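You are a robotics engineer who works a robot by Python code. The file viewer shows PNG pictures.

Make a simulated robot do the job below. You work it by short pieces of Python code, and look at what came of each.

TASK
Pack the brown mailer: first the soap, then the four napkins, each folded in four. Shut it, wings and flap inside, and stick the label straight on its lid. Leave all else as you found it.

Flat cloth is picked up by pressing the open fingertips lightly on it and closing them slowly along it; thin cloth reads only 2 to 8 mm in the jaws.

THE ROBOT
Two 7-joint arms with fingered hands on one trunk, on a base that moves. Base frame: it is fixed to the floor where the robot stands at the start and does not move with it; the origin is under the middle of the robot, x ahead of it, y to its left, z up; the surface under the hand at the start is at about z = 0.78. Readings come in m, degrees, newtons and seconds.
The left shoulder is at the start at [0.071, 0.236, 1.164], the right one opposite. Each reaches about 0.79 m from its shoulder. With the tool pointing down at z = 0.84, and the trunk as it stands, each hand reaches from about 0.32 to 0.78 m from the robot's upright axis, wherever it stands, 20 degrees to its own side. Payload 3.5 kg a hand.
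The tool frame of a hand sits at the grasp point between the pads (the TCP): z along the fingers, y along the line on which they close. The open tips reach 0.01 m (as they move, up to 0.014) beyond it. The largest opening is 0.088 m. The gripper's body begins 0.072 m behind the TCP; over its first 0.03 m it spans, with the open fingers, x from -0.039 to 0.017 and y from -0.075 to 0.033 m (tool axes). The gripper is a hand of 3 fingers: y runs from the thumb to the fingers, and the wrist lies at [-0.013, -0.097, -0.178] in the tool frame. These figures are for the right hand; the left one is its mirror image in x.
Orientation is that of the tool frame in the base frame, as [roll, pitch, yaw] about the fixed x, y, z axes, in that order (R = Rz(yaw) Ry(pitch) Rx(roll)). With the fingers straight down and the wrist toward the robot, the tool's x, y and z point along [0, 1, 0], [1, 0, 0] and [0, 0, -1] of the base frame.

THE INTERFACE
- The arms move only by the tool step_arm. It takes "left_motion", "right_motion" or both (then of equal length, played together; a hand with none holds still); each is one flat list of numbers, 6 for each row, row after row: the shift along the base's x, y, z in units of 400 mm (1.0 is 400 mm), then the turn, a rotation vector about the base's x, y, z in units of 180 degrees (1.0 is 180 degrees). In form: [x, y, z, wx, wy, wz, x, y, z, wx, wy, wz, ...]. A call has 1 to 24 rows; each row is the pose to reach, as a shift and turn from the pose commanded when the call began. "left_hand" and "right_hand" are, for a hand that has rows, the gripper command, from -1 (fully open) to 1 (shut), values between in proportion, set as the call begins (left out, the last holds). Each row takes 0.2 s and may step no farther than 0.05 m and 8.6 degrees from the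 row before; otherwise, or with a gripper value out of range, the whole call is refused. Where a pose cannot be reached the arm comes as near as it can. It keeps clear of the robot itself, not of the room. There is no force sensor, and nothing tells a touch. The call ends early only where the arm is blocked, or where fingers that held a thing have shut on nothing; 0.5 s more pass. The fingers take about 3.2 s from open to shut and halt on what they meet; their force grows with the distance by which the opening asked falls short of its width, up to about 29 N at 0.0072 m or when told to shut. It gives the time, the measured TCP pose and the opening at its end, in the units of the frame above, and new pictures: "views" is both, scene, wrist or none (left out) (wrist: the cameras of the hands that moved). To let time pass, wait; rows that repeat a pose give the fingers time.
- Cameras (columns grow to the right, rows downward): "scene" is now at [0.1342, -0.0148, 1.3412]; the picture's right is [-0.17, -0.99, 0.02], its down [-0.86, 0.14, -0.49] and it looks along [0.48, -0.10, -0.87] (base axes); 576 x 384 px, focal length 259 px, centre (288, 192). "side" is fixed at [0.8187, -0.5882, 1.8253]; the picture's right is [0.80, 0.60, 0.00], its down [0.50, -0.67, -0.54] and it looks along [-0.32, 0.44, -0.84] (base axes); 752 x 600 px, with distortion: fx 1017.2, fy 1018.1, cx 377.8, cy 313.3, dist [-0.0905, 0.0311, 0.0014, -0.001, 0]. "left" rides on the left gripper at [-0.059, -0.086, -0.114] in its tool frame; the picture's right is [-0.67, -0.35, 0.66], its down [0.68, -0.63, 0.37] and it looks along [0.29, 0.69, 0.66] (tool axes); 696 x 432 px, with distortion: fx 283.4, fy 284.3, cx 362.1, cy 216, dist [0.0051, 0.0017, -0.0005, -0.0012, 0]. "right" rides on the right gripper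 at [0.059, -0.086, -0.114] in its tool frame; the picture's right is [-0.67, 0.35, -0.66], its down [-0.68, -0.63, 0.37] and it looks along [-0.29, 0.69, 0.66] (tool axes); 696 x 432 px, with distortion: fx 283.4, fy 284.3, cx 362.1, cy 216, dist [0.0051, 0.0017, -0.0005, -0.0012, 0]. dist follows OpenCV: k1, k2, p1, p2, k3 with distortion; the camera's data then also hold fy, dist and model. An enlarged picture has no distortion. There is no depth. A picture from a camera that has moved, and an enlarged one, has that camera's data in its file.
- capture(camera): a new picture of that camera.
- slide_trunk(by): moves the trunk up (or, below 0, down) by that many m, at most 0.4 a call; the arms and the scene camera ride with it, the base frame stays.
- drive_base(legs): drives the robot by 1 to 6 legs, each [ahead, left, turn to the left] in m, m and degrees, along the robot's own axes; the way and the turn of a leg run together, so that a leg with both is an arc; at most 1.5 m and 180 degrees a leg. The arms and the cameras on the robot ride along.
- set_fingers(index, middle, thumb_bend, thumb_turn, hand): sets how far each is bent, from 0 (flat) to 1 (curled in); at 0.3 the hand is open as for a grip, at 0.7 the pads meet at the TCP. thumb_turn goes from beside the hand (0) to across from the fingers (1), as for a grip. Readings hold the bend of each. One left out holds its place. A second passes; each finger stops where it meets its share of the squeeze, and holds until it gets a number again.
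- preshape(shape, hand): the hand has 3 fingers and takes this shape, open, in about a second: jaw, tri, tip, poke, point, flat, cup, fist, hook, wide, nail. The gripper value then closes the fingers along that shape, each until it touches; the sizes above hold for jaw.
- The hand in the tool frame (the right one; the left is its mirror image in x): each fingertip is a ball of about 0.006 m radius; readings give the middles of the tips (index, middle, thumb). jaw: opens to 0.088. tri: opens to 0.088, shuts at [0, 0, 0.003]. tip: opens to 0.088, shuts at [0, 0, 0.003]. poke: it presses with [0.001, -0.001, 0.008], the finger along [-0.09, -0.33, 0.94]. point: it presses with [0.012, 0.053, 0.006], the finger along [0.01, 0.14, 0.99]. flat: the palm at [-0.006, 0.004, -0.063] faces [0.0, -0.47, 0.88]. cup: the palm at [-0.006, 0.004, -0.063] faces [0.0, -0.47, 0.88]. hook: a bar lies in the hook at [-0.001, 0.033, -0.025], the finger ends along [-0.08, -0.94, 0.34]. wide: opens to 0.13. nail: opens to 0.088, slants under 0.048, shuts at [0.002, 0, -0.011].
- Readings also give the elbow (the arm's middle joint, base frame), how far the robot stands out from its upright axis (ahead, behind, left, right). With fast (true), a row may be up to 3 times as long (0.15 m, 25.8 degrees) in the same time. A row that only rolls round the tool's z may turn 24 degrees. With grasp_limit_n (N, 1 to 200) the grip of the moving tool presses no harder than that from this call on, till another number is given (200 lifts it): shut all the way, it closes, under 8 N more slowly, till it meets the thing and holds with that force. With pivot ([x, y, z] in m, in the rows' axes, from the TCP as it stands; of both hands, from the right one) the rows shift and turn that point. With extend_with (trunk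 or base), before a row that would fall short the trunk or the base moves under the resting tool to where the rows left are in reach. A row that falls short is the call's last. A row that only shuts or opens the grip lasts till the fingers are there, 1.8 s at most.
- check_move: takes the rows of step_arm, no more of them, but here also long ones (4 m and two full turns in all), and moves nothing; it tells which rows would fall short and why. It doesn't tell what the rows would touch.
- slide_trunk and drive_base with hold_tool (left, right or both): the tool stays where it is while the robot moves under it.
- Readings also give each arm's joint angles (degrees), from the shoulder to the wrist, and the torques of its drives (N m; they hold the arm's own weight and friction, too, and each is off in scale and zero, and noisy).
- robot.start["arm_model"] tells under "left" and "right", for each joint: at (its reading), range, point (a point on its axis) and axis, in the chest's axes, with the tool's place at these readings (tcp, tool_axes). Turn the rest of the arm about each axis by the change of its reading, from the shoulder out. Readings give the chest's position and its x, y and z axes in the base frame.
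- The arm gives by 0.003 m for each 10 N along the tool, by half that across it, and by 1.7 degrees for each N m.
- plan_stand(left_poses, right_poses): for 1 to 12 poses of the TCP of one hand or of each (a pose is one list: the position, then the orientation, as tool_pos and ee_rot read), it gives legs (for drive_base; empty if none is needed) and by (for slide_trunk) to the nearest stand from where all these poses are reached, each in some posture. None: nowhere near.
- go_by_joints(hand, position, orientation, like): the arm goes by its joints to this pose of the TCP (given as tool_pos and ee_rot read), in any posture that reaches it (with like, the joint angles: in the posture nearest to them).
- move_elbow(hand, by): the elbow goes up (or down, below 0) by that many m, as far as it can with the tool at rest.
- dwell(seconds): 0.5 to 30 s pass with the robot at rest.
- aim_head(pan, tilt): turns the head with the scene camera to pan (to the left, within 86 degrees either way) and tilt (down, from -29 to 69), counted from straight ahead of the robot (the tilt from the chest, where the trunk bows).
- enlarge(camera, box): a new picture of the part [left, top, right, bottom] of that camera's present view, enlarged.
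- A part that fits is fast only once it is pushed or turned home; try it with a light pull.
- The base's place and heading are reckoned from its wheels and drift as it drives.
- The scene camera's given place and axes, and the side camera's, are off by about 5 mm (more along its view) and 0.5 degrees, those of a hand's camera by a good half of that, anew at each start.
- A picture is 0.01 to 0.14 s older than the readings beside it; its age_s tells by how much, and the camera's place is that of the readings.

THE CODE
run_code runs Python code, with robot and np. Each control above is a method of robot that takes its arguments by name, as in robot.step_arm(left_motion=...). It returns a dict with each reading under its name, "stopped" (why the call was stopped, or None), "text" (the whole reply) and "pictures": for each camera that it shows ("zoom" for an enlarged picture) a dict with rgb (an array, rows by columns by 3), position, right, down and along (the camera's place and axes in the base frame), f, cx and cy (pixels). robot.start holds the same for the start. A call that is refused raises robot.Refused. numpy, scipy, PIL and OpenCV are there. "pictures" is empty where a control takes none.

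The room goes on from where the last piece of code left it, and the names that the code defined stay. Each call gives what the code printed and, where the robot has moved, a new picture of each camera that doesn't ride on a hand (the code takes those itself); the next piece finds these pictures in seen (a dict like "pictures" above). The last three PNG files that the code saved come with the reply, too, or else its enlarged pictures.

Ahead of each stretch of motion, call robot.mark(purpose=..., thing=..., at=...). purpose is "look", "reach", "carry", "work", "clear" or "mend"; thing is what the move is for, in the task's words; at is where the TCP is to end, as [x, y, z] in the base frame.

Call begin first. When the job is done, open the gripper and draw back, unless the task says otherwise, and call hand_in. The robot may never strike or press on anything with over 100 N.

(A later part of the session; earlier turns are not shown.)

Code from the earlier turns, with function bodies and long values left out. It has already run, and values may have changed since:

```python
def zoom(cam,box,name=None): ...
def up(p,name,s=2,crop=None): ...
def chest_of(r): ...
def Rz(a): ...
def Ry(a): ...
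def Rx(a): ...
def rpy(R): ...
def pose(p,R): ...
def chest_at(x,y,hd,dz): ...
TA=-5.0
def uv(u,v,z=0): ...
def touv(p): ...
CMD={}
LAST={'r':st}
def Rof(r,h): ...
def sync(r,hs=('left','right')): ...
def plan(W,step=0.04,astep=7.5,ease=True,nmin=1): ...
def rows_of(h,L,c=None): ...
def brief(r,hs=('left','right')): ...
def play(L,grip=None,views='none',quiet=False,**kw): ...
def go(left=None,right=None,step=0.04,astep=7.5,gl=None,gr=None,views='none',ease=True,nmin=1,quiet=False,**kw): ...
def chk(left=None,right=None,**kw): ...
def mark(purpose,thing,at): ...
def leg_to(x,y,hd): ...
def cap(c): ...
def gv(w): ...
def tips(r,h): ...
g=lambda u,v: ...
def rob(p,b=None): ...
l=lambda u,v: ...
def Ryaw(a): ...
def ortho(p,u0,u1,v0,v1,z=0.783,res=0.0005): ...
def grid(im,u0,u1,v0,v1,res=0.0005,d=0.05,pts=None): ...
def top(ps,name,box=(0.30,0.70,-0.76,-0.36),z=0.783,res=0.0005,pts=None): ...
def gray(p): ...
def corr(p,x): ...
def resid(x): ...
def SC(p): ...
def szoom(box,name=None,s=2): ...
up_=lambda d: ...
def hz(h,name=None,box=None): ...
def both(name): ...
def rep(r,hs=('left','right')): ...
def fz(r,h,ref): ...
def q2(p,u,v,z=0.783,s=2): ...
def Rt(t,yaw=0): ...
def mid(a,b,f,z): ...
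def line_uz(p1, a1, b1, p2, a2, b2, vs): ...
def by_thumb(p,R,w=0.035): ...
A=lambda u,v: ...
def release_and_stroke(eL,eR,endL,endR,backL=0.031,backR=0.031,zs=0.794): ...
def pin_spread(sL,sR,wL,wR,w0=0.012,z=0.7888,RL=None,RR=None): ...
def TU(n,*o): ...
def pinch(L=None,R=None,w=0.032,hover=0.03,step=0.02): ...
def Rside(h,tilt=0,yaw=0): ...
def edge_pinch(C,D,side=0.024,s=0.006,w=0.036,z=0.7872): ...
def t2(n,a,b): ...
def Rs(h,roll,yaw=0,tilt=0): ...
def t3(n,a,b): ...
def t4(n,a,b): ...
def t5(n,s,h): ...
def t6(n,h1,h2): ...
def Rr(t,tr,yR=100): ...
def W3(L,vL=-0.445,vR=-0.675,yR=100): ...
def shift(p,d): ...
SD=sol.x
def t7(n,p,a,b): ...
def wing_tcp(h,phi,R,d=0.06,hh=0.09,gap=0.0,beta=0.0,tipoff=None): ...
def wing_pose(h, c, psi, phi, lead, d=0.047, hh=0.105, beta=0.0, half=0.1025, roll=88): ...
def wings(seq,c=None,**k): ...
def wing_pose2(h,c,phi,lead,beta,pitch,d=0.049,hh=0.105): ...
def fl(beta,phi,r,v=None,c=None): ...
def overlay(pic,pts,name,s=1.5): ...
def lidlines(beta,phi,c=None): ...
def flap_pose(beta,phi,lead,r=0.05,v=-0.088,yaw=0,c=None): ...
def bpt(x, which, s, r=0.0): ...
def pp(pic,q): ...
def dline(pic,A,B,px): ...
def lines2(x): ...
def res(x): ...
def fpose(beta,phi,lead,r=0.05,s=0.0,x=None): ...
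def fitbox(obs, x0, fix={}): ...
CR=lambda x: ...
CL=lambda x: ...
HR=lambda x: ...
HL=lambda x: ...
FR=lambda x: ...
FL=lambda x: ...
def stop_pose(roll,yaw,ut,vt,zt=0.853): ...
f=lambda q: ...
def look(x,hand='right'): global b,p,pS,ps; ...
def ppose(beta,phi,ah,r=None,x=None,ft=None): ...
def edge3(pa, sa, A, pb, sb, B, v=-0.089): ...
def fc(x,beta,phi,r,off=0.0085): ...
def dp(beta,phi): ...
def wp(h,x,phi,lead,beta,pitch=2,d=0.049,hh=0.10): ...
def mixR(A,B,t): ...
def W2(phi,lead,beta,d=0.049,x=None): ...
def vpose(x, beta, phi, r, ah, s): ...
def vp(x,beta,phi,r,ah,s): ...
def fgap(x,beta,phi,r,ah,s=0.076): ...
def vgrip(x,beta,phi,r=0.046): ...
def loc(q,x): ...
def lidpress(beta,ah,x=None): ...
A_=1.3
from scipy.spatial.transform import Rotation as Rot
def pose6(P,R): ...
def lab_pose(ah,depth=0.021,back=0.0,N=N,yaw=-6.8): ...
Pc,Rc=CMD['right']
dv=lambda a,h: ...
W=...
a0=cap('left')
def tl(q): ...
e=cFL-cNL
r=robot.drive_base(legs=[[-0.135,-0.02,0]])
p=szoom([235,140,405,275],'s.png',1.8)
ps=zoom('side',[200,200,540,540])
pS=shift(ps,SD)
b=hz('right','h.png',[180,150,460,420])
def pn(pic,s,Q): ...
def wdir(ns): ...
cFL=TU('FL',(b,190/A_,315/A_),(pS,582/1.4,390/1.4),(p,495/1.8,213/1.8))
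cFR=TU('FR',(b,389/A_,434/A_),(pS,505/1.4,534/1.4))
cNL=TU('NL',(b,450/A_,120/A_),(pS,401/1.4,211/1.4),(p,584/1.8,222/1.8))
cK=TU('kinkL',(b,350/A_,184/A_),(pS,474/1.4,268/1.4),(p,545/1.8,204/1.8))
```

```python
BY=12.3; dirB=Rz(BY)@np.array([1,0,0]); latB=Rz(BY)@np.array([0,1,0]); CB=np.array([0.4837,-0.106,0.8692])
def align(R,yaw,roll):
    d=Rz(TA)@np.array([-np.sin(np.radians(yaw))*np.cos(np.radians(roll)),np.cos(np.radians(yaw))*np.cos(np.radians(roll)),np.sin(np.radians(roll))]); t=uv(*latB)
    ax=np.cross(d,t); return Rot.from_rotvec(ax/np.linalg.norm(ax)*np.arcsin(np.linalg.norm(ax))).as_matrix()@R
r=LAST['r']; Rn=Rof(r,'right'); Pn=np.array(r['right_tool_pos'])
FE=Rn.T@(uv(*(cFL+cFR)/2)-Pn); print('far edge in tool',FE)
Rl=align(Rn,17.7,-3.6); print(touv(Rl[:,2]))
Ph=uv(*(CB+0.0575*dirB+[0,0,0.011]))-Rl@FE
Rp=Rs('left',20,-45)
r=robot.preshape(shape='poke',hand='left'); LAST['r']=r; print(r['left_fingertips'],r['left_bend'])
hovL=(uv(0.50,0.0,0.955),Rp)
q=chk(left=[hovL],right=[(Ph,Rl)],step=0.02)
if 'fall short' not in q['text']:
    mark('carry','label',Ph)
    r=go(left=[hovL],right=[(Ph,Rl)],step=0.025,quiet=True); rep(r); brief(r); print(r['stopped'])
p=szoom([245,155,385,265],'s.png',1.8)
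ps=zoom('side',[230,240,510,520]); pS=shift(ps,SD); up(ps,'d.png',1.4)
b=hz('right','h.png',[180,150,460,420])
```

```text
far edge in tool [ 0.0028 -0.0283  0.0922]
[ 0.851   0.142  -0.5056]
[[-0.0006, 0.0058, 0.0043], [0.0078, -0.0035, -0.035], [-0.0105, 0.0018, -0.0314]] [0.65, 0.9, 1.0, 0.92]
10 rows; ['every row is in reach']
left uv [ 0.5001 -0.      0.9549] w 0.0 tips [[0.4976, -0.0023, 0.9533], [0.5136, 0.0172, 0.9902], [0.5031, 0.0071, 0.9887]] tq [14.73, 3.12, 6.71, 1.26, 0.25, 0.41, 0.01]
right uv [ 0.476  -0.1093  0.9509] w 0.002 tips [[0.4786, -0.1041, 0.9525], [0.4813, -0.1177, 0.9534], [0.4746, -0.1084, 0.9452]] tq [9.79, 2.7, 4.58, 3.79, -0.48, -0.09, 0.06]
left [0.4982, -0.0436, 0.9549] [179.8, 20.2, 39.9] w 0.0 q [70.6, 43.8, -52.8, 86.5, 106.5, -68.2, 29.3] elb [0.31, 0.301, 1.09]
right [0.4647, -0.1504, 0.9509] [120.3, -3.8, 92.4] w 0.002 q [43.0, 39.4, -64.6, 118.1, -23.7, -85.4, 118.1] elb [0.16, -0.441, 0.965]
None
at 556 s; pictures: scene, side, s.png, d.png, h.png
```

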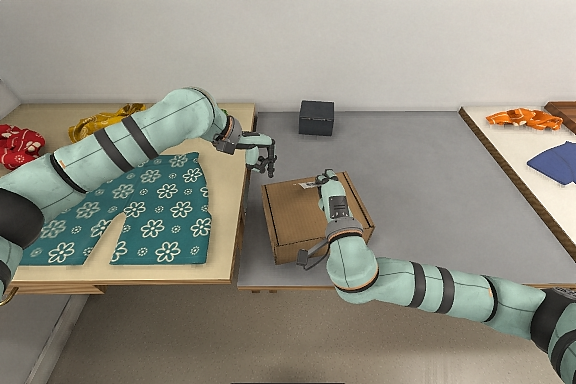

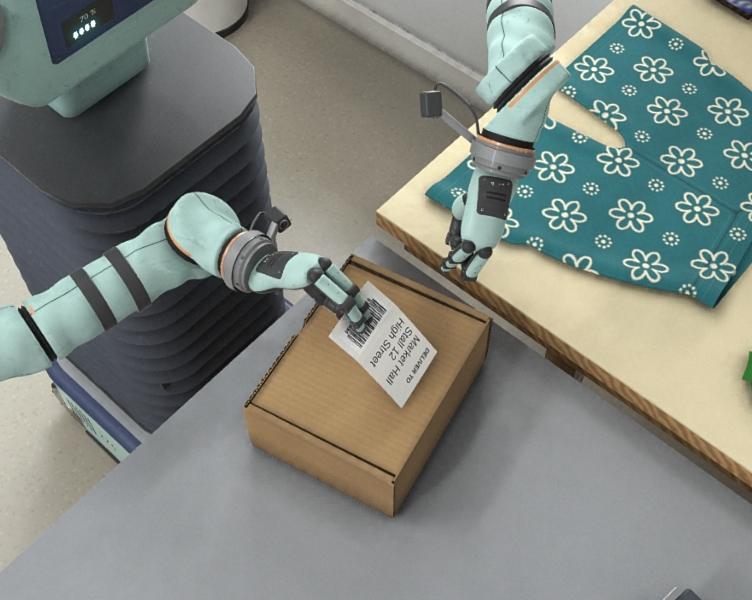

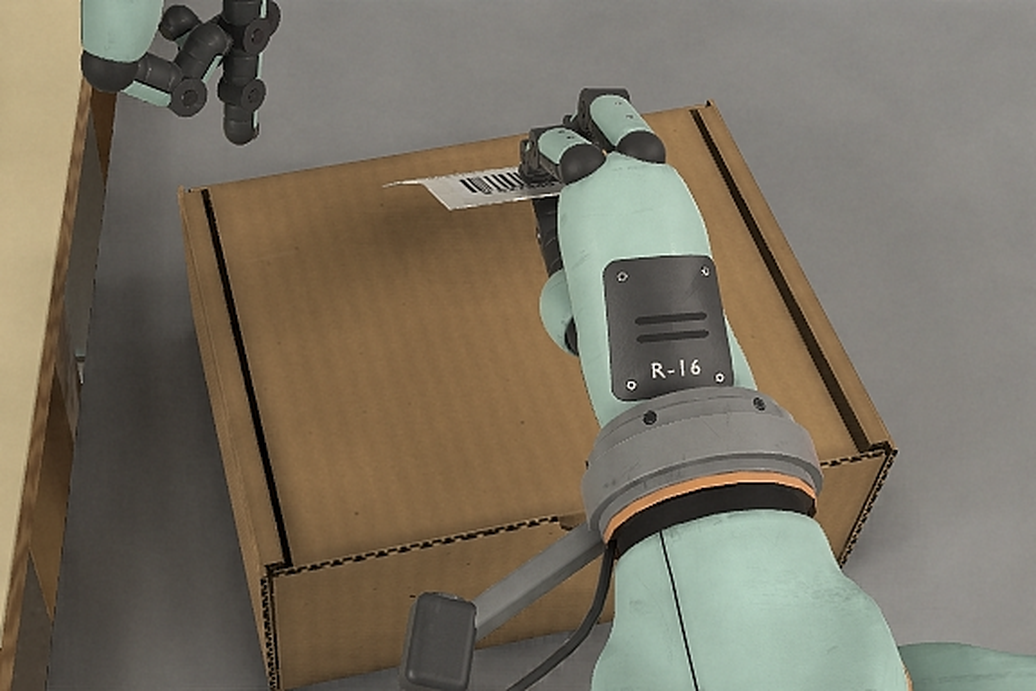

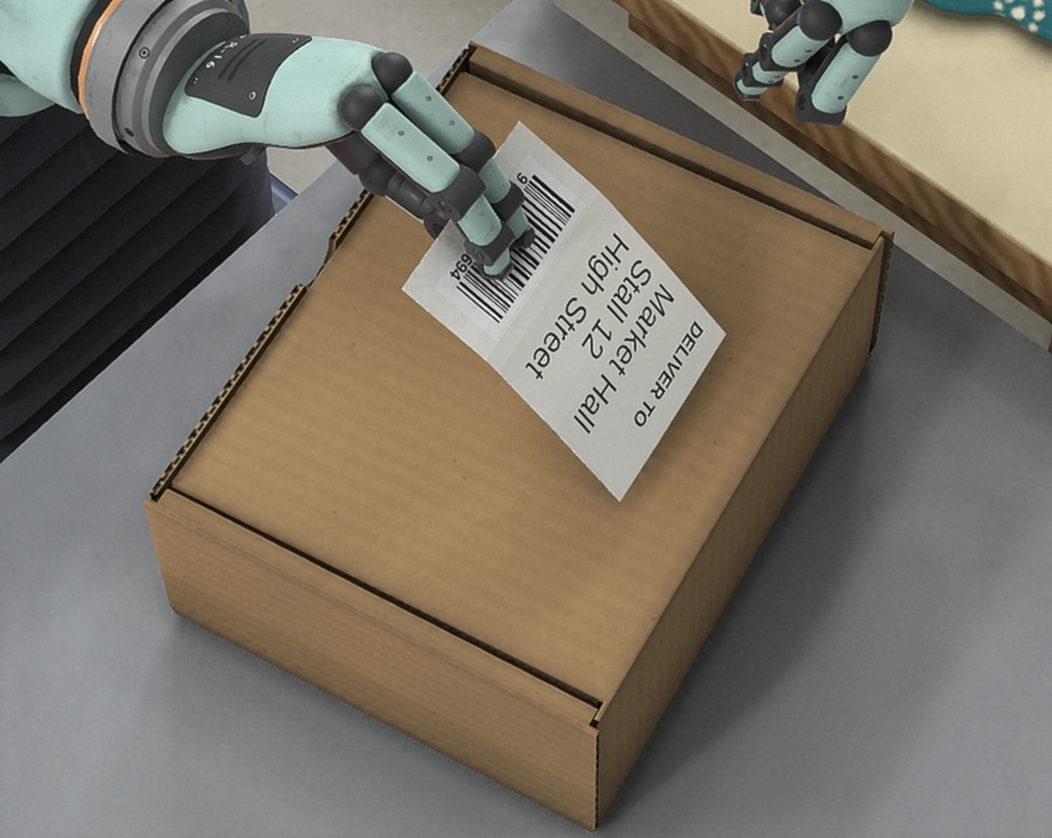

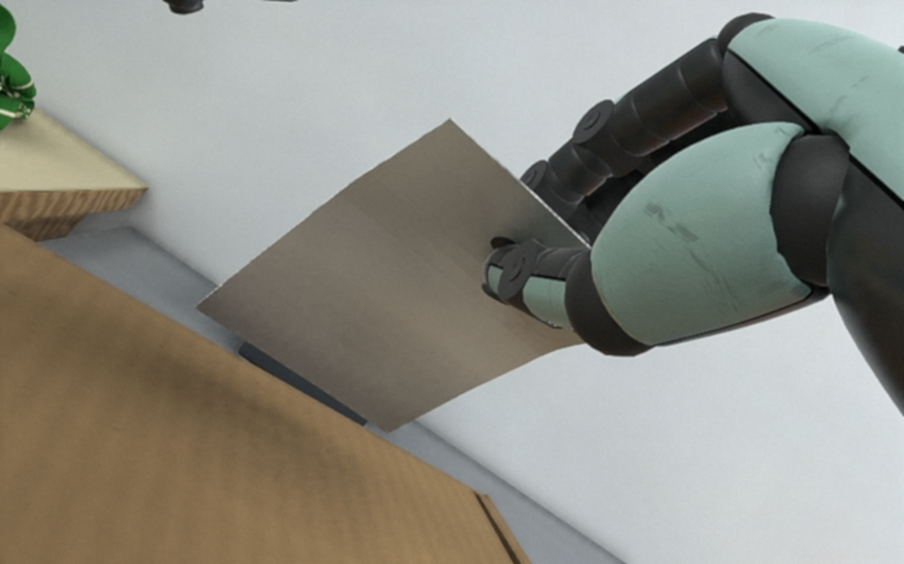

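```python
print('near'); wdir([pn(pS,1.4,[(519,121),(403,289)]),pn(b,1.3,[(450,119),(590,246)]),pn(p,1.8,[(450,209),(558,194)])])
print('far'); wdir([pn(pS,1.4,[(725,334),(621,500)]),pn(b,1.3,[(197,307),(389,431)])])
print('box back'); wdir([pn(pS,1.4,[(886,236),(599,716)]),pn(b,1.3,[(36,241),(477,491)]),pn(p,1.8,[(205,187),(692,108)])])
cFL=TU('FL',(b,197/A_,307/A_),(pS,725/1.4,334/1.4),(p,383/1.8,186/1.8)); cFR=TU('FR',(b,389/A_,431/A_),(pS,621/1.4,500/1.4)); cNL=TU('NL',(b,450/A_,119/A_),(pS,519/1.4,121/1.4),(p,450/1.8,209/1.8))
cs=[q2(p,*q,0.869,1.8) for q in ((179,188),(713,100),(896,446),(267,570))]; print(np.round(cs,4), np.mean(cs,0))
cs2=[q2(pS,*q,0.869,1.4) for q in ((893,232),(598,727),(146,500),(473,42))]; print(np.round(cs2,4), np.mean(cs2,0))
for nm,c in (('FL',cFL),('FR',cFR),('NL',cNL)): print(nm,(Rz(-BY)@(c-np.mean(cs+cs2,0))).round(4))
```

```text
near
yaw 11.79 roll(left up) 0.98 res [-0.07 -0.07  0.07]
far
yaw 11.37 roll(left up) 2.03 res [-0. -0.]
box back
yaw 12.32 roll(left up) -0.31 res [ 0.13  0.21 -0.26]
FL [ 0.5358 -0.0545  0.8825] [0.0002, 0.0013, 0.0012]
FR [ 0.5512 -0.1302  0.8799] [0.0008, 0.0008]
NL [ 0.4529 -0.0739  0.9619] [0.0001, 0.0009, 0.0008]
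[[ 0.546   0.0266  0.869 ]
 [ 0.5984 -0.1975  0.869 ]
 [ 0.4233 -0.2373  0.869 ]
 [ 0.3727 -0.0151  0.869 ]] [ 0.4851 -0.1058  0.869 ]
[[ 0.5504  0.0308  0.869 ]
 [ 0.5994 -0.1967  0.869 ]
 [ 0.4196 -0.2384  0.869 ]
 [ 0.3702 -0.009   0.869 ]] [ 0.4849 -0.1034  0.869 ]
FL [0.0603 0.0381 0.0135]
FR [ 0.0592 -0.0391  0.0109]
NL [-0.0249  0.0368  0.0929]
at 556 s; pictures: none, as the robot has not moved
```

```python
CB=np.array([0.485,-0.1046,0.8697])
wax=np.array([-np.sin(np.radians(17.7)),np.cos(np.radians(17.7)),-0.063])
KT=Rn.T@(uv(*(cK-0.0385*wax))-Pn); print('kink in tool',KT)
r=LAST['r']; Rn2=Rof(r,'right'); Pn2=np.array(r['right_tool_pos']); Pc,Rc=CMD['right']
Kn=touv(Pn2+Rn2@KT); Fn=(cFL+cFR)/2; ch=Kn-Fn; print(ch,np.linalg.norm(ch),np.degrees(np.arcsin(ch[2]/np.linalg.norm(ch))),(Rz(-BY)@ch).round(4))
Rl=align(Rn2,11.6,1.4)@Rn2.T@Rc; dP=Pc-Pn2
FEt=CB+0.0575*dirB+[0,0,0.0008]
def lay(th,dah,rad=0.0765,lift=0.0):
    R=Rot.from_rotvec(uv(*latB)*np.radians(dah)).as_matrix()@Rl
    K=FEt+rad*(-np.cos(np.radians(th))*dirB+np.array([0,0,np.sin(np.radians(th))]))+[0,0,lift]
    return uv(*K)-R@KT+dP,R
th0=np.degrees(np.arcsin(ch[2]/np.linalg.norm(ch)))
seq=[lay(th0,0,lift=0.003),lay(th0-2,0),lay(36,1),lay(26,2),lay(16,3),lay(7,4),lay(1.5,4.7)]
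for P,R in seq: print(touv(P).round(4),round(np.degrees(np.arccos(-R[2,2])),1),touv(P+R@np.array([0.005,-0.042,-0.04])).round(4))
q=chk(right=seq,step=0.007)
if 'fall short' not in q['text']:
    mark('carry','label',seq[-1][0])
    r=go(right=seq,step=0.007,quiet=True); rep(r,['right']); print(r['stopped'])
p=szoom([245,155,385,265],'s.png',1.8)
ps=zoom('side',[230,240,510,520]); pS=shift(ps,SD); up(ps,'d.png',1.4)
b=hz('right','h.png',[220,150,460,380])
```

```text
kink in tool [ 0.0024 -0.0029  0.0182]
[-0.0537 -0.012   0.0582] 0.08010991535106349 46.60563534386525 [-0.055  -0.0003  0.0582]
[ 0.4762 -0.1084  0.9407] 59.7 [ 0.4203 -0.1105  0.9249]
[ 0.4744 -0.1088  0.9358] 59.7 [ 0.4184 -0.111   0.92  ]
[ 0.4673 -0.1103  0.9273] 58.7 [ 0.4111 -0.1125  0.9125]
[ 0.4608 -0.1117  0.9162] 57.7 [ 0.4043 -0.114   0.9023]
[ 0.4564 -0.1127  0.9039] 56.7 [ 0.3996 -0.115   0.891 ]
[ 0.4542 -0.1132  0.8924] 55.7 [ 0.3973 -0.1156  0.8805]
[ 0.4539 -0.1133  0.8853] 55.0 [ 0.3968 -0.1157  0.874 ]
12 rows; every row is in reach
right uv [ 0.4535 -0.1134  0.8857] w 0.002 tips [[0.4561, -0.1081, 0.8869], [0.459, -0.1216, 0.8881], [0.4517, -0.1127, 0.8801]] tq [8.58, 1.44, 3.99, 4.05, -0.52, -0.05, 0.08]
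None
at 559 s; pictures: scene, side, s.png, d.png, h.png
```

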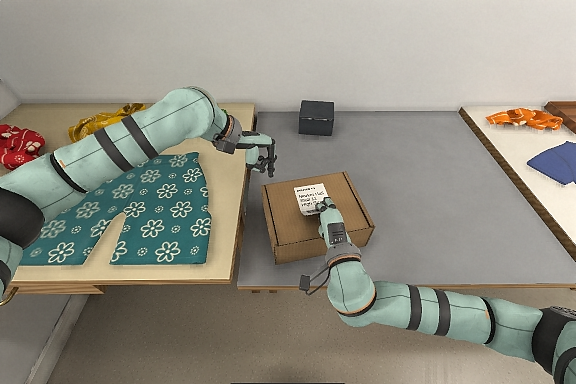

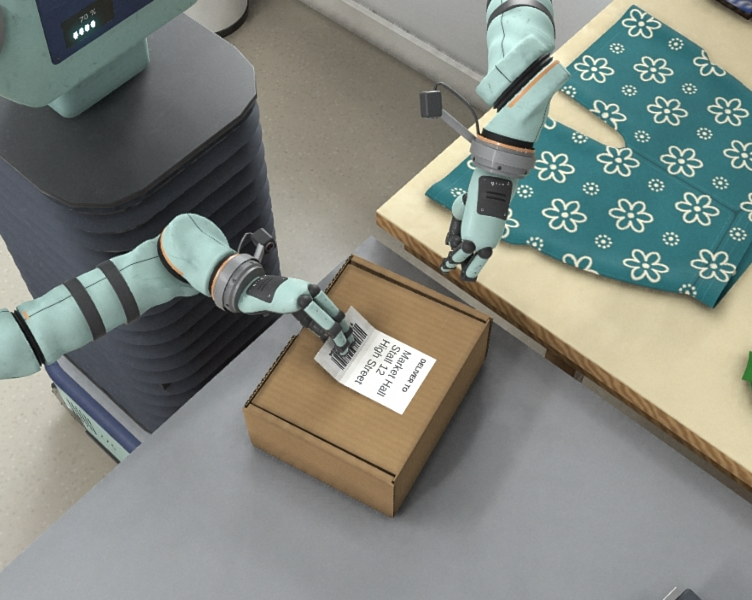

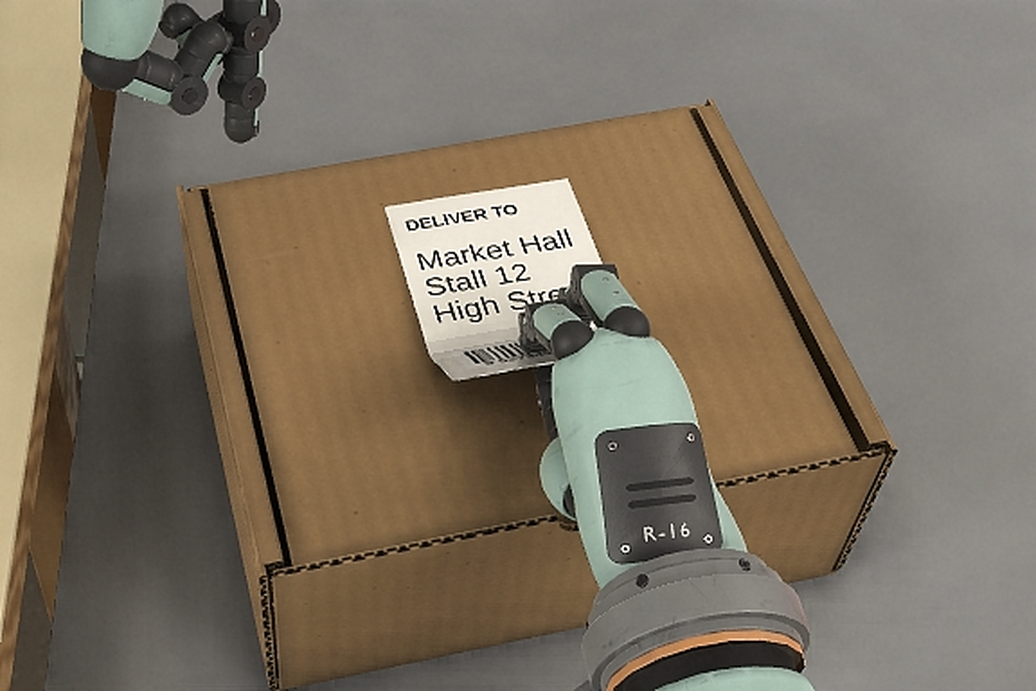

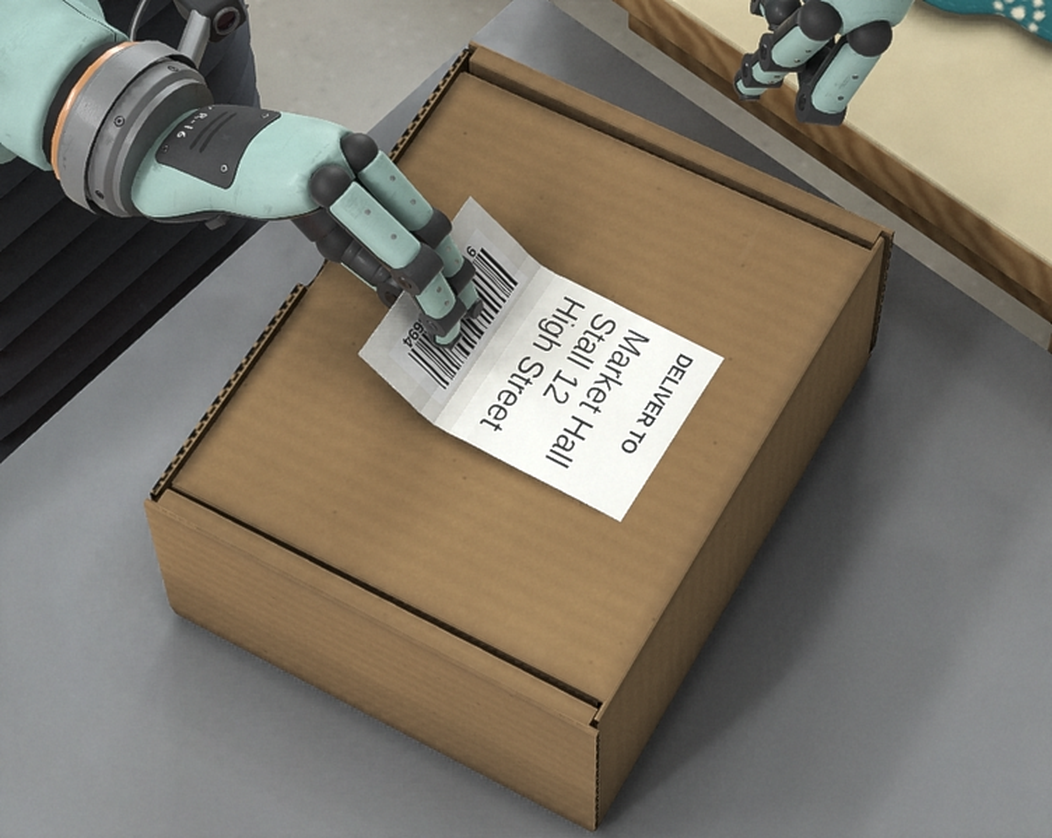

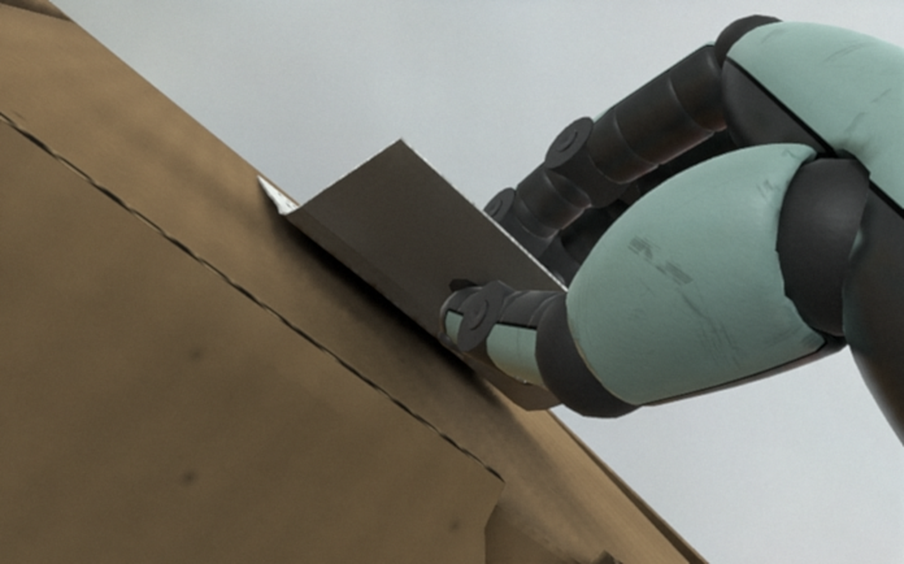

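```python
for pic,s,A,Bq,C in ((p,1.8,(385,207),(568,179),(430,357)),(pS,1.4,(724,358),(621,520),(540,264))):
    a_,b_,c_=[q2(pic,*q,0.8697,s) for q in (A,Bq,C)]
    print((Rz(-BY)@(a_-CB)).round(4),(Rz(-BY)@(b_-CB)).round(4),'yaw',np.degrees(np.arctan2(b_[0]-a_[0],a_[1]-b_[1])).round(2),np.degrees(np.arctan2(a_[1]-c_[1],a_[0]-c_[0])).round(2))
r=LAST['r']; TI=np.array(r['left_fingertips'][0]); print(TI)
def pk(al,lat,z,R=Rp):
    q=CB+al*dirB+lat*latB; return uv(q[0],q[1],z)-R@TI,R
W=[pk(0.034,0.03,0.915),pk(0.036,0.0,0.888),pk(0.036,0,0.8785)]
q=chk(left=W+[pk(0.036,0,0.872)],step=0.02)
if 'fall short' not in q['text']:
    mark('reach','label',W[-1][0])
    r=go(left=W,step=0.02,quiet=True,grasp_limit_n=15); rep(r,['left']); ref=r
    mark('work','label',pk(0.036,0,0.8725)[0])
    r=go(left=[pk(0.036,0,0.8725)],step=0.003,quiet=True); rep(r); print(r['stopped'],r['left_fingertips'][0],fz(r,'left',ref))
ps=zoom('side',[230,240,510,520]); pS=shift(ps,SD); up(ps,'d.png',1.4)
b=hz('right','h.png',[220,150,460,380])
```

```text
[0.0592 0.0358 0.    ] [ 0.0587 -0.0405  0.    ] yaw 11.93 11.91
[0.0623 0.0372 0.    ] [ 0.061  -0.0406  0.    ] yaw 11.39 10.47
[-0.0026 -0.0002  0.0027]
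8 rows; every row is in reach
left uv [ 0.5229 -0.0938  0.8802] w 0.0 tips [[0.5203, -0.096, 0.8786], [0.5364, -0.0766, 0.9155], [0.5259, -0.0866, 0.914]] tq [14.58, 2.58, 5.83, 2.65, 0.3, 0.39, -0.03]
left uv [ 0.5236 -0.0953  0.8776] w 0.0 tips [[0.5203, -0.0959, 0.876], [0.5371, -0.078, 0.9128], [0.5266, -0.0881, 0.9114]] tq [11.02, 3.12, 2.69, 0.74, -0.56, -0.92, -0.27]
right uv [ 0.4537 -0.1141  0.8846] w 0.002 tips [[0.4562, -0.1087, 0.8858], [0.4591, -0.1223, 0.887], [0.4518, -0.1134, 0.879]] tq [9.5, 2.08, 4.65, 4.51, -0.77, -0.43, 0.05]
None [-0.002, -0.0019, 0.0024] [-1.1 -0.7  8. ]
at 563 s; pictures: scene, side, d.png, h.png
```

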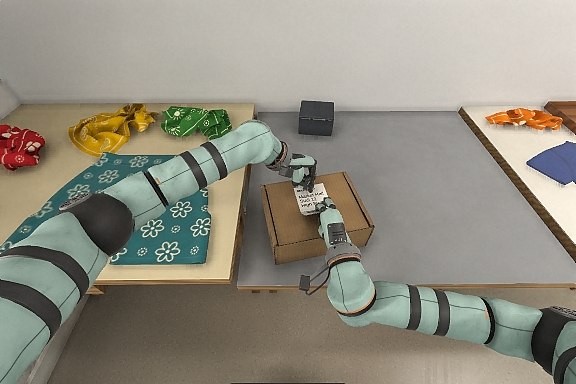

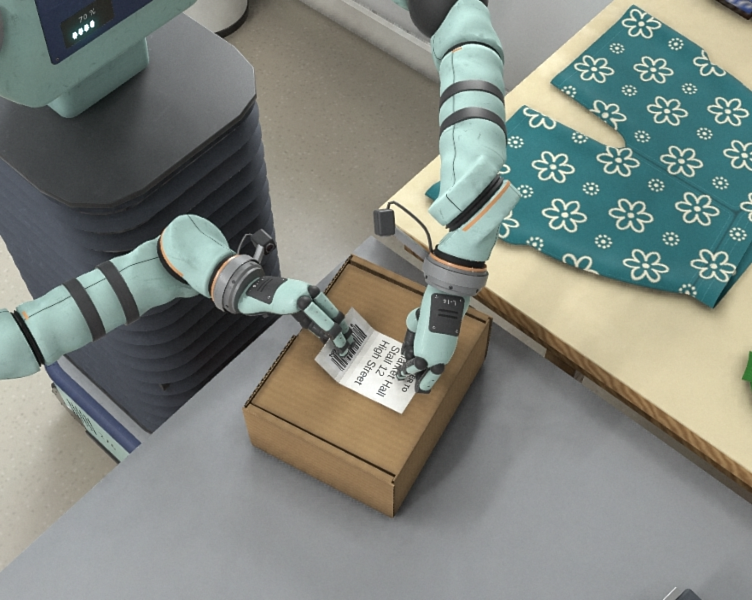

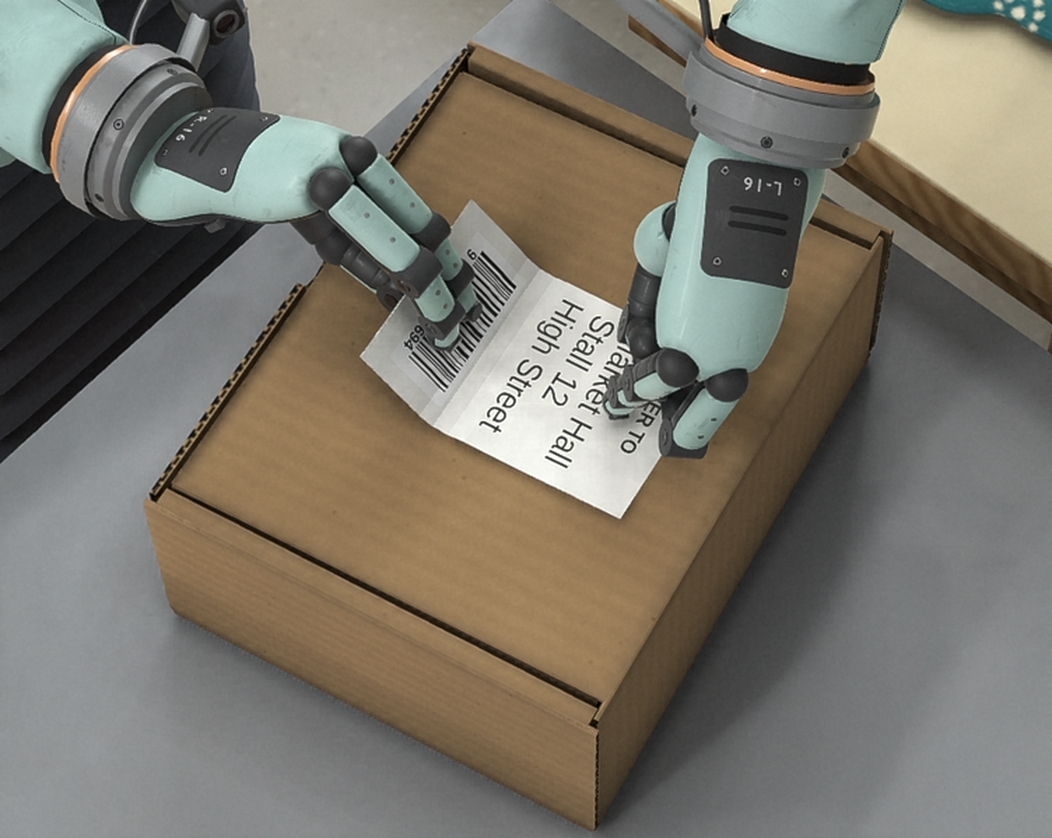

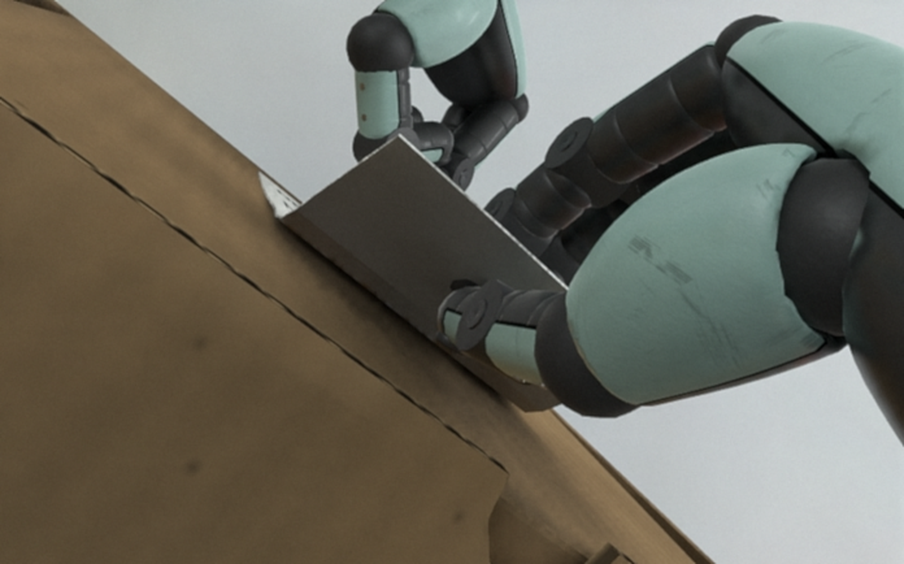

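```python
Pc,Rc=CMD['right']
mark('clear','label',Pc+uv(*(-0.045*dirB+[0,0,0.012])))
r=robot.set_fingers(index=0.55,middle=0.55,hand='right'); LAST['r']=r; print(r['right_fingertips'],r['right_bend'])
W=[(Pc+uv(*(-0.015*dirB+[0,0,0.001])),Rc),(Pc+uv(*(-0.034*dirB+[0,0,0.004])),Rc),(Pc+uv(*(-0.045*dirB+[0,0,0.018])),Rc)]
r=go(right=W,step=0.008,quiet=True); rep(r); print(r['stopped'],r['right_fingertips'])
p=szoom([245,155,385,265],'s.png',1.8)
ps=zoom('side',[230,240,510,520]); pS=shift(ps,SD); up(ps,'d.png',1.4)
b=hz('right','h.png',[220,150,460,380])
```

```text
[[0.0046, 0.021, 0.0038], [-0.0088, 0.0207, 0.0022], [0.0007, -0.0056, 0.0018]] [0.56, 0.57, 0.7, 1.0]
left uv [ 0.5227 -0.0938  0.8782] w 0.0 tips [[0.521, -0.0956, 0.877], [0.5362, -0.0765, 0.9134], [0.5257, -0.0866, 0.912]] tq [11.43, 2.77, 3.21, 0.66, -0.68, -0.19, -0.14]
right uv [ 0.4094 -0.1222  0.9033] w 0.0133 tips [[0.4246, -0.1163, 0.9197], [0.425, -0.1302, 0.9191], [0.4076, -0.1215, 0.8977]] tq [7.97, 1.8, 3.58, 4.17, -0.58, -0.15, 0.08]
None [[0.0044, 0.0224, 0.0037], [-0.0095, 0.0215, 0.0026], [0.0007, -0.0056, 0.0018]]
at 567 s; pictures: scene, side, s.png, d.png, h.png
```

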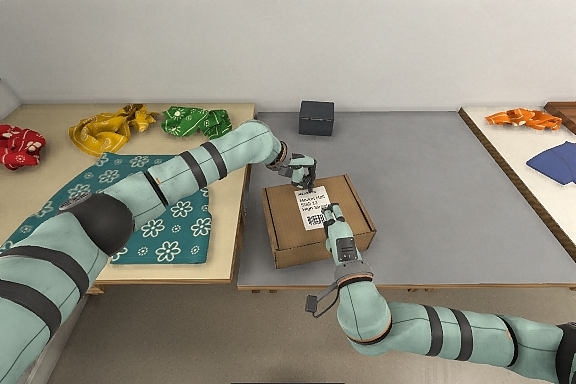

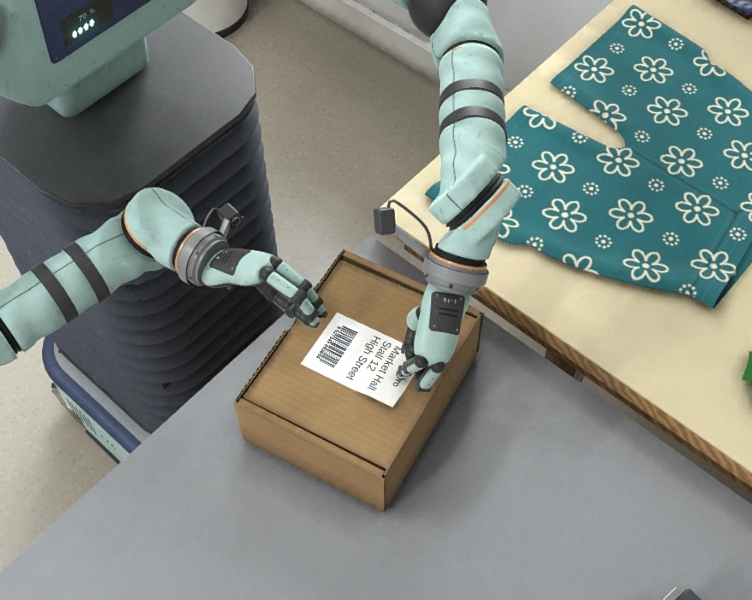

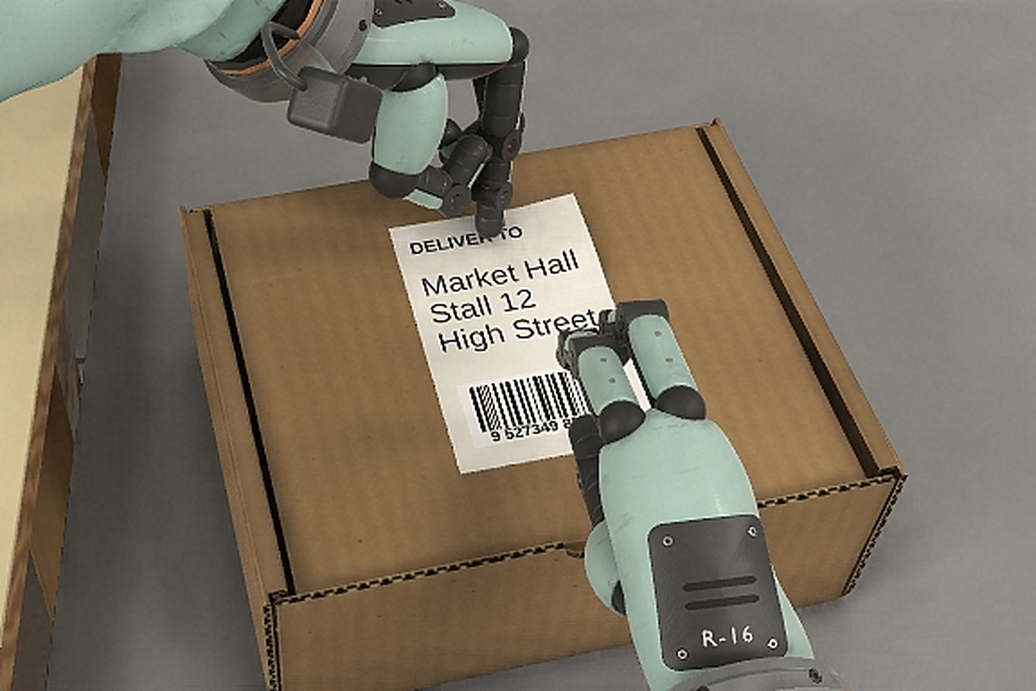

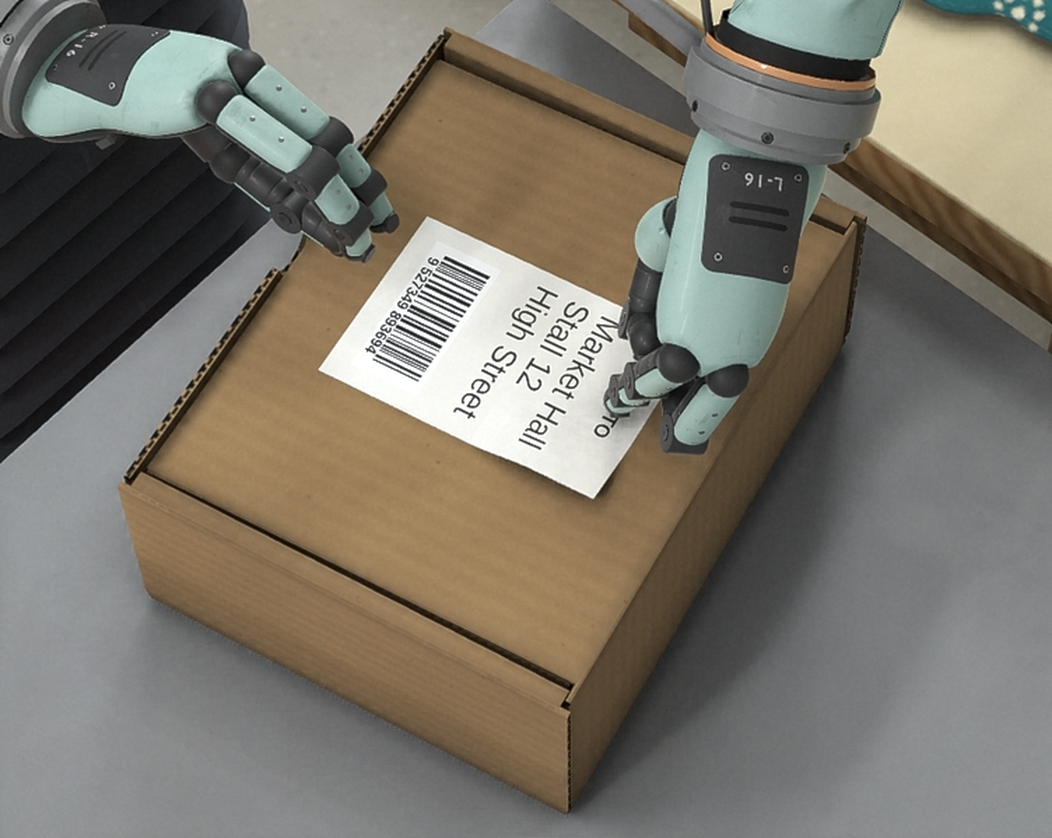

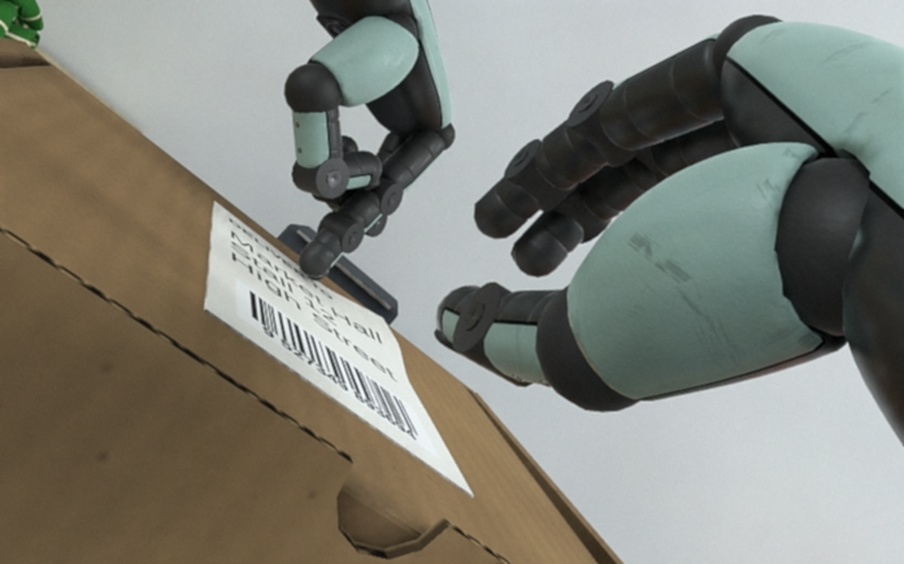

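```python
z1=zoom('side',[295,305,425,425]); up(z1,'d.png',1.3)
z2=hz('right','h.png',[255,215,375,365])
z3=hz('left','s.png',[250,170,530,400])
cs=[q2(p,*q,0.869,1.8) for q in ((181,208),(718,119),(906,474),(269,599))]; print(np.round(cs,4), np.mean(cs,0))
for q in ((389,228),(573,194),(459,473)): print((Rz(-BY)@(q2(p,*q,0.8695,1.8)-np.mean(cs,0))).round(4))
cs2=[q2(pS,*q,0.869,1.4) for q in ((866,217),(569,712),(119,485),(448,28))]; print(np.round(cs2,4), np.mean(cs2,0))
for q in ((427,217),(319,369),(595,498)): print((Rz(-BY)@(q2(pS,*q,0.8695,1.4)-np.mean(cs2,0))).round(4))
TU('far right',(p,573/1.8,194/1.8),(pS,595/1.4,498/1.4)); TU('near left',(p,459/1.8,473/1.8),(pS,427/1.4,217/1.4),(b,205/A_,309/A_)); TU('near right',(pS,319/1.4,369/1.4),(b,473/A_,495/A_)); TU('far left',(p,389/1.8,228/1.8),(b,214/A_,201/A_))
```

```text
[[ 0.5344  0.0249  0.869 ]
 [ 0.5864 -0.1984  0.869 ]
 [ 0.4104 -0.2387  0.869 ]
 [ 0.3606 -0.0162  0.869 ]] [ 0.473  -0.1071  0.869 ]
[0.0601 0.0368 0.0005]
[ 0.0625 -0.0403  0.0005]
[-0.0563  0.0387  0.0005]
[[ 0.5384  0.0293  0.869 ]
 [ 0.5882 -0.1992  0.869 ]
 [ 0.4079 -0.2406  0.869 ]
 [ 0.3581 -0.0105  0.869 ]] [ 0.4732 -0.1053  0.869 ]
[-0.0538  0.0353  0.0005]
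[-0.0547 -0.042   0.0005]
[ 0.0603 -0.0392  0.0005]
far right [ 0.5409 -0.1322  0.8717] [0.0006, 0.0006]
near left [ 0.4116 -0.081   0.8658] [0.0007, 0.0005, 0.0005]
near right [ 0.427  -0.1569  0.866 ] [0.0003, 0.0003]
far left [ 0.5237 -0.0575  0.8694] [0.0009, 0.0009]
at 567 s; pictures: d.png, h.png, s.png
```

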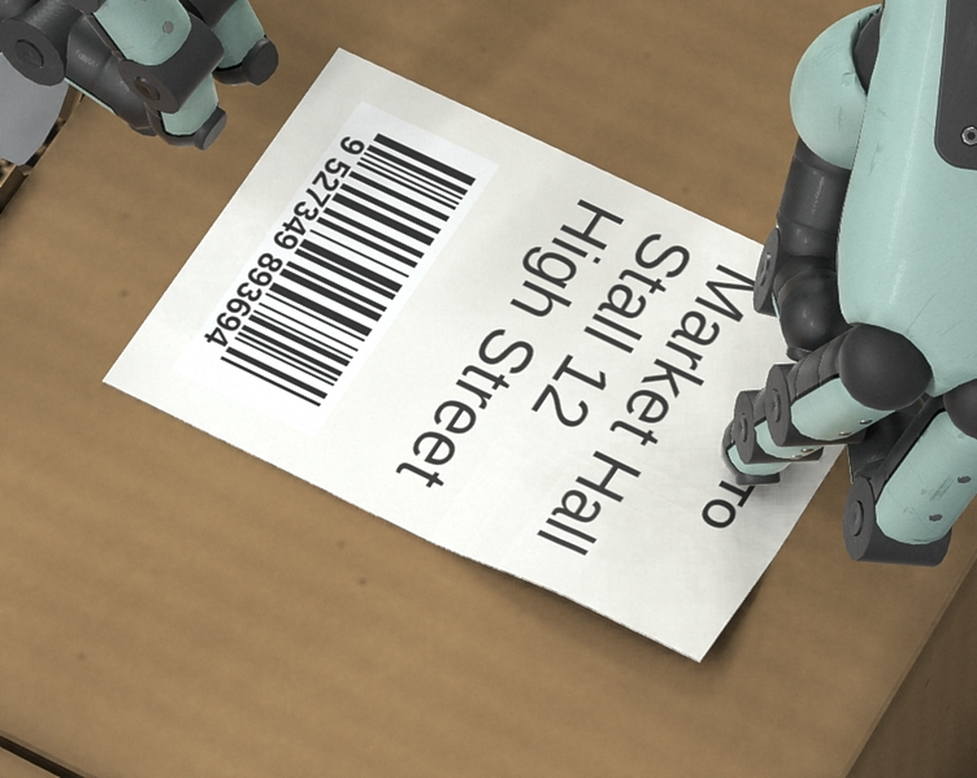

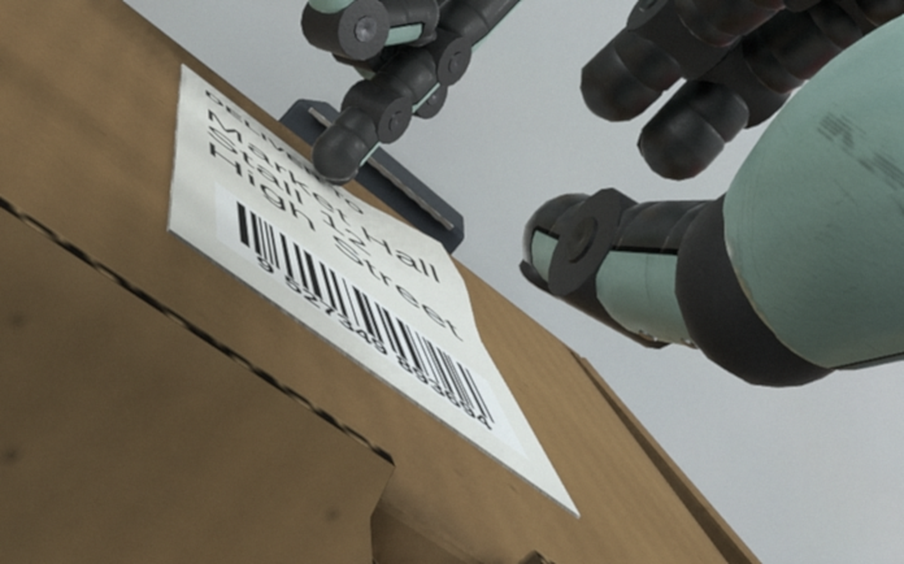

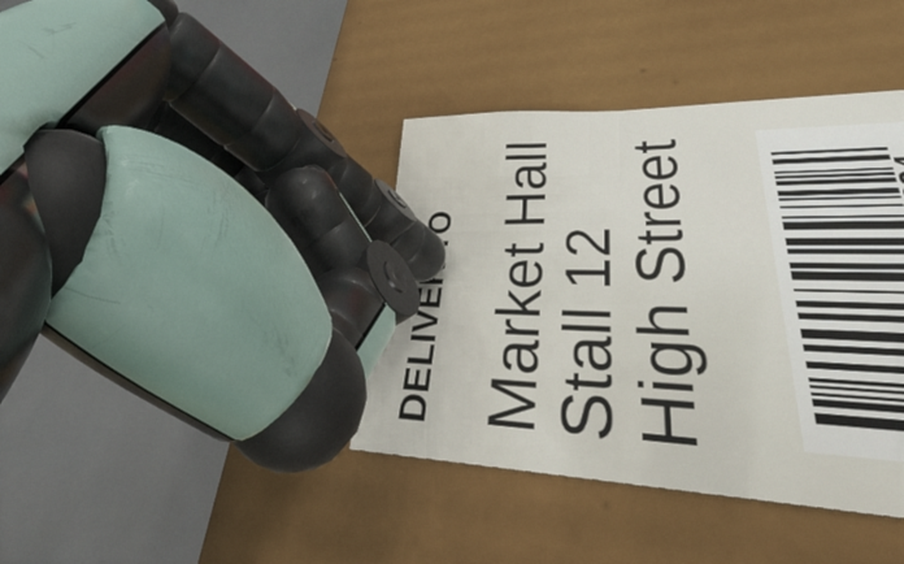

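```python
CB=np.array([0.4731,-0.1062,0.8677]); BY=12.7; dirB=Rz(BY)@np.array([1,0,0]); latB=Rz(BY)@np.array([0,1,0])
zl=lambda al:0.8677+0.03*al
LC=(0.003,-0.0015)   # middle of the label on the lid
def pk2(al,lat,h): return pk(al+LC[0],lat+LC[1],zl(al)+h)
Rh=Rt(-20,BY+10); FO=np.array([-0.002,0.0495,0.0025])
def rk(al,lat,h):
    q=CB+al*dirB+lat*latB; return uv(q[0],q[1],zl(al)+h)-Rh@FO,Rh
Pc,Rc=CMD['right']
RW=[(Pc+uv(-0.003,-0.02,0.03),mixR(Rc,Rh,0.3)),rk(-0.025,-0.085,0.065),rk(-0.022,-0.088,0.03)]
LW=[pk2(0.046,0.002,0.016),pk2(0.047,-0.015,0.017),pk2(0.048,-0.029,0.016)]
q=chk(left=LW+[pk2(0.048,-0.029,0.005),pk2(-0.048,-0.029,0.005)],right=RW+[rk(-0.022,-0.088,0.005)]*2,step=0.02)
if 'fall short' not in q['text']:
    mark('reach','label',LW[-1][0])
    r=go(left=LW,right=RW,step=0.015,gr=-1,nmin=12,quiet=True); rep(r); print(r['stopped'],r['left_fingertips'][0],r['right_fingertips'])
z1=zoom('side',[275,290,445,460]); up(z1,'d.png',1.3)
z3=hz('left','s.png',[250,170,530,400])
z2=hz('right','h.png',[180,120,420,350])
```

```text
15 rows; ['every row is in reach']
left uv [ 0.5328 -0.1227  0.8868] w 0.0 tips [[0.5307, -0.1233, 0.8859], [0.5464, -0.1056, 0.9221], [0.5359, -0.1156, 0.9206]] tq [15.34, 2.92, 5.44, 2.87, 0.15, 0.47, -0.01]
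right uv [ 0.4268 -0.2135  0.8828] w 0.0879 tips [[0.4687, -0.1904, 0.8981], [0.4746, -0.2032, 0.8968], [0.3832, -0.2319, 0.8642]] tq [8.53, 5.41, 5.11, 2.55, -0.29, 0.02, 0.1]
None [-0.0015, -0.0011, 0.0015] [[0.005, 0.0499, 0.0022], [-0.009, 0.0499, 0.0035], [0.0, -0.0509, 0.001]]
at 570 s; pictures: scene, side, d.png, s.png, h.png
```

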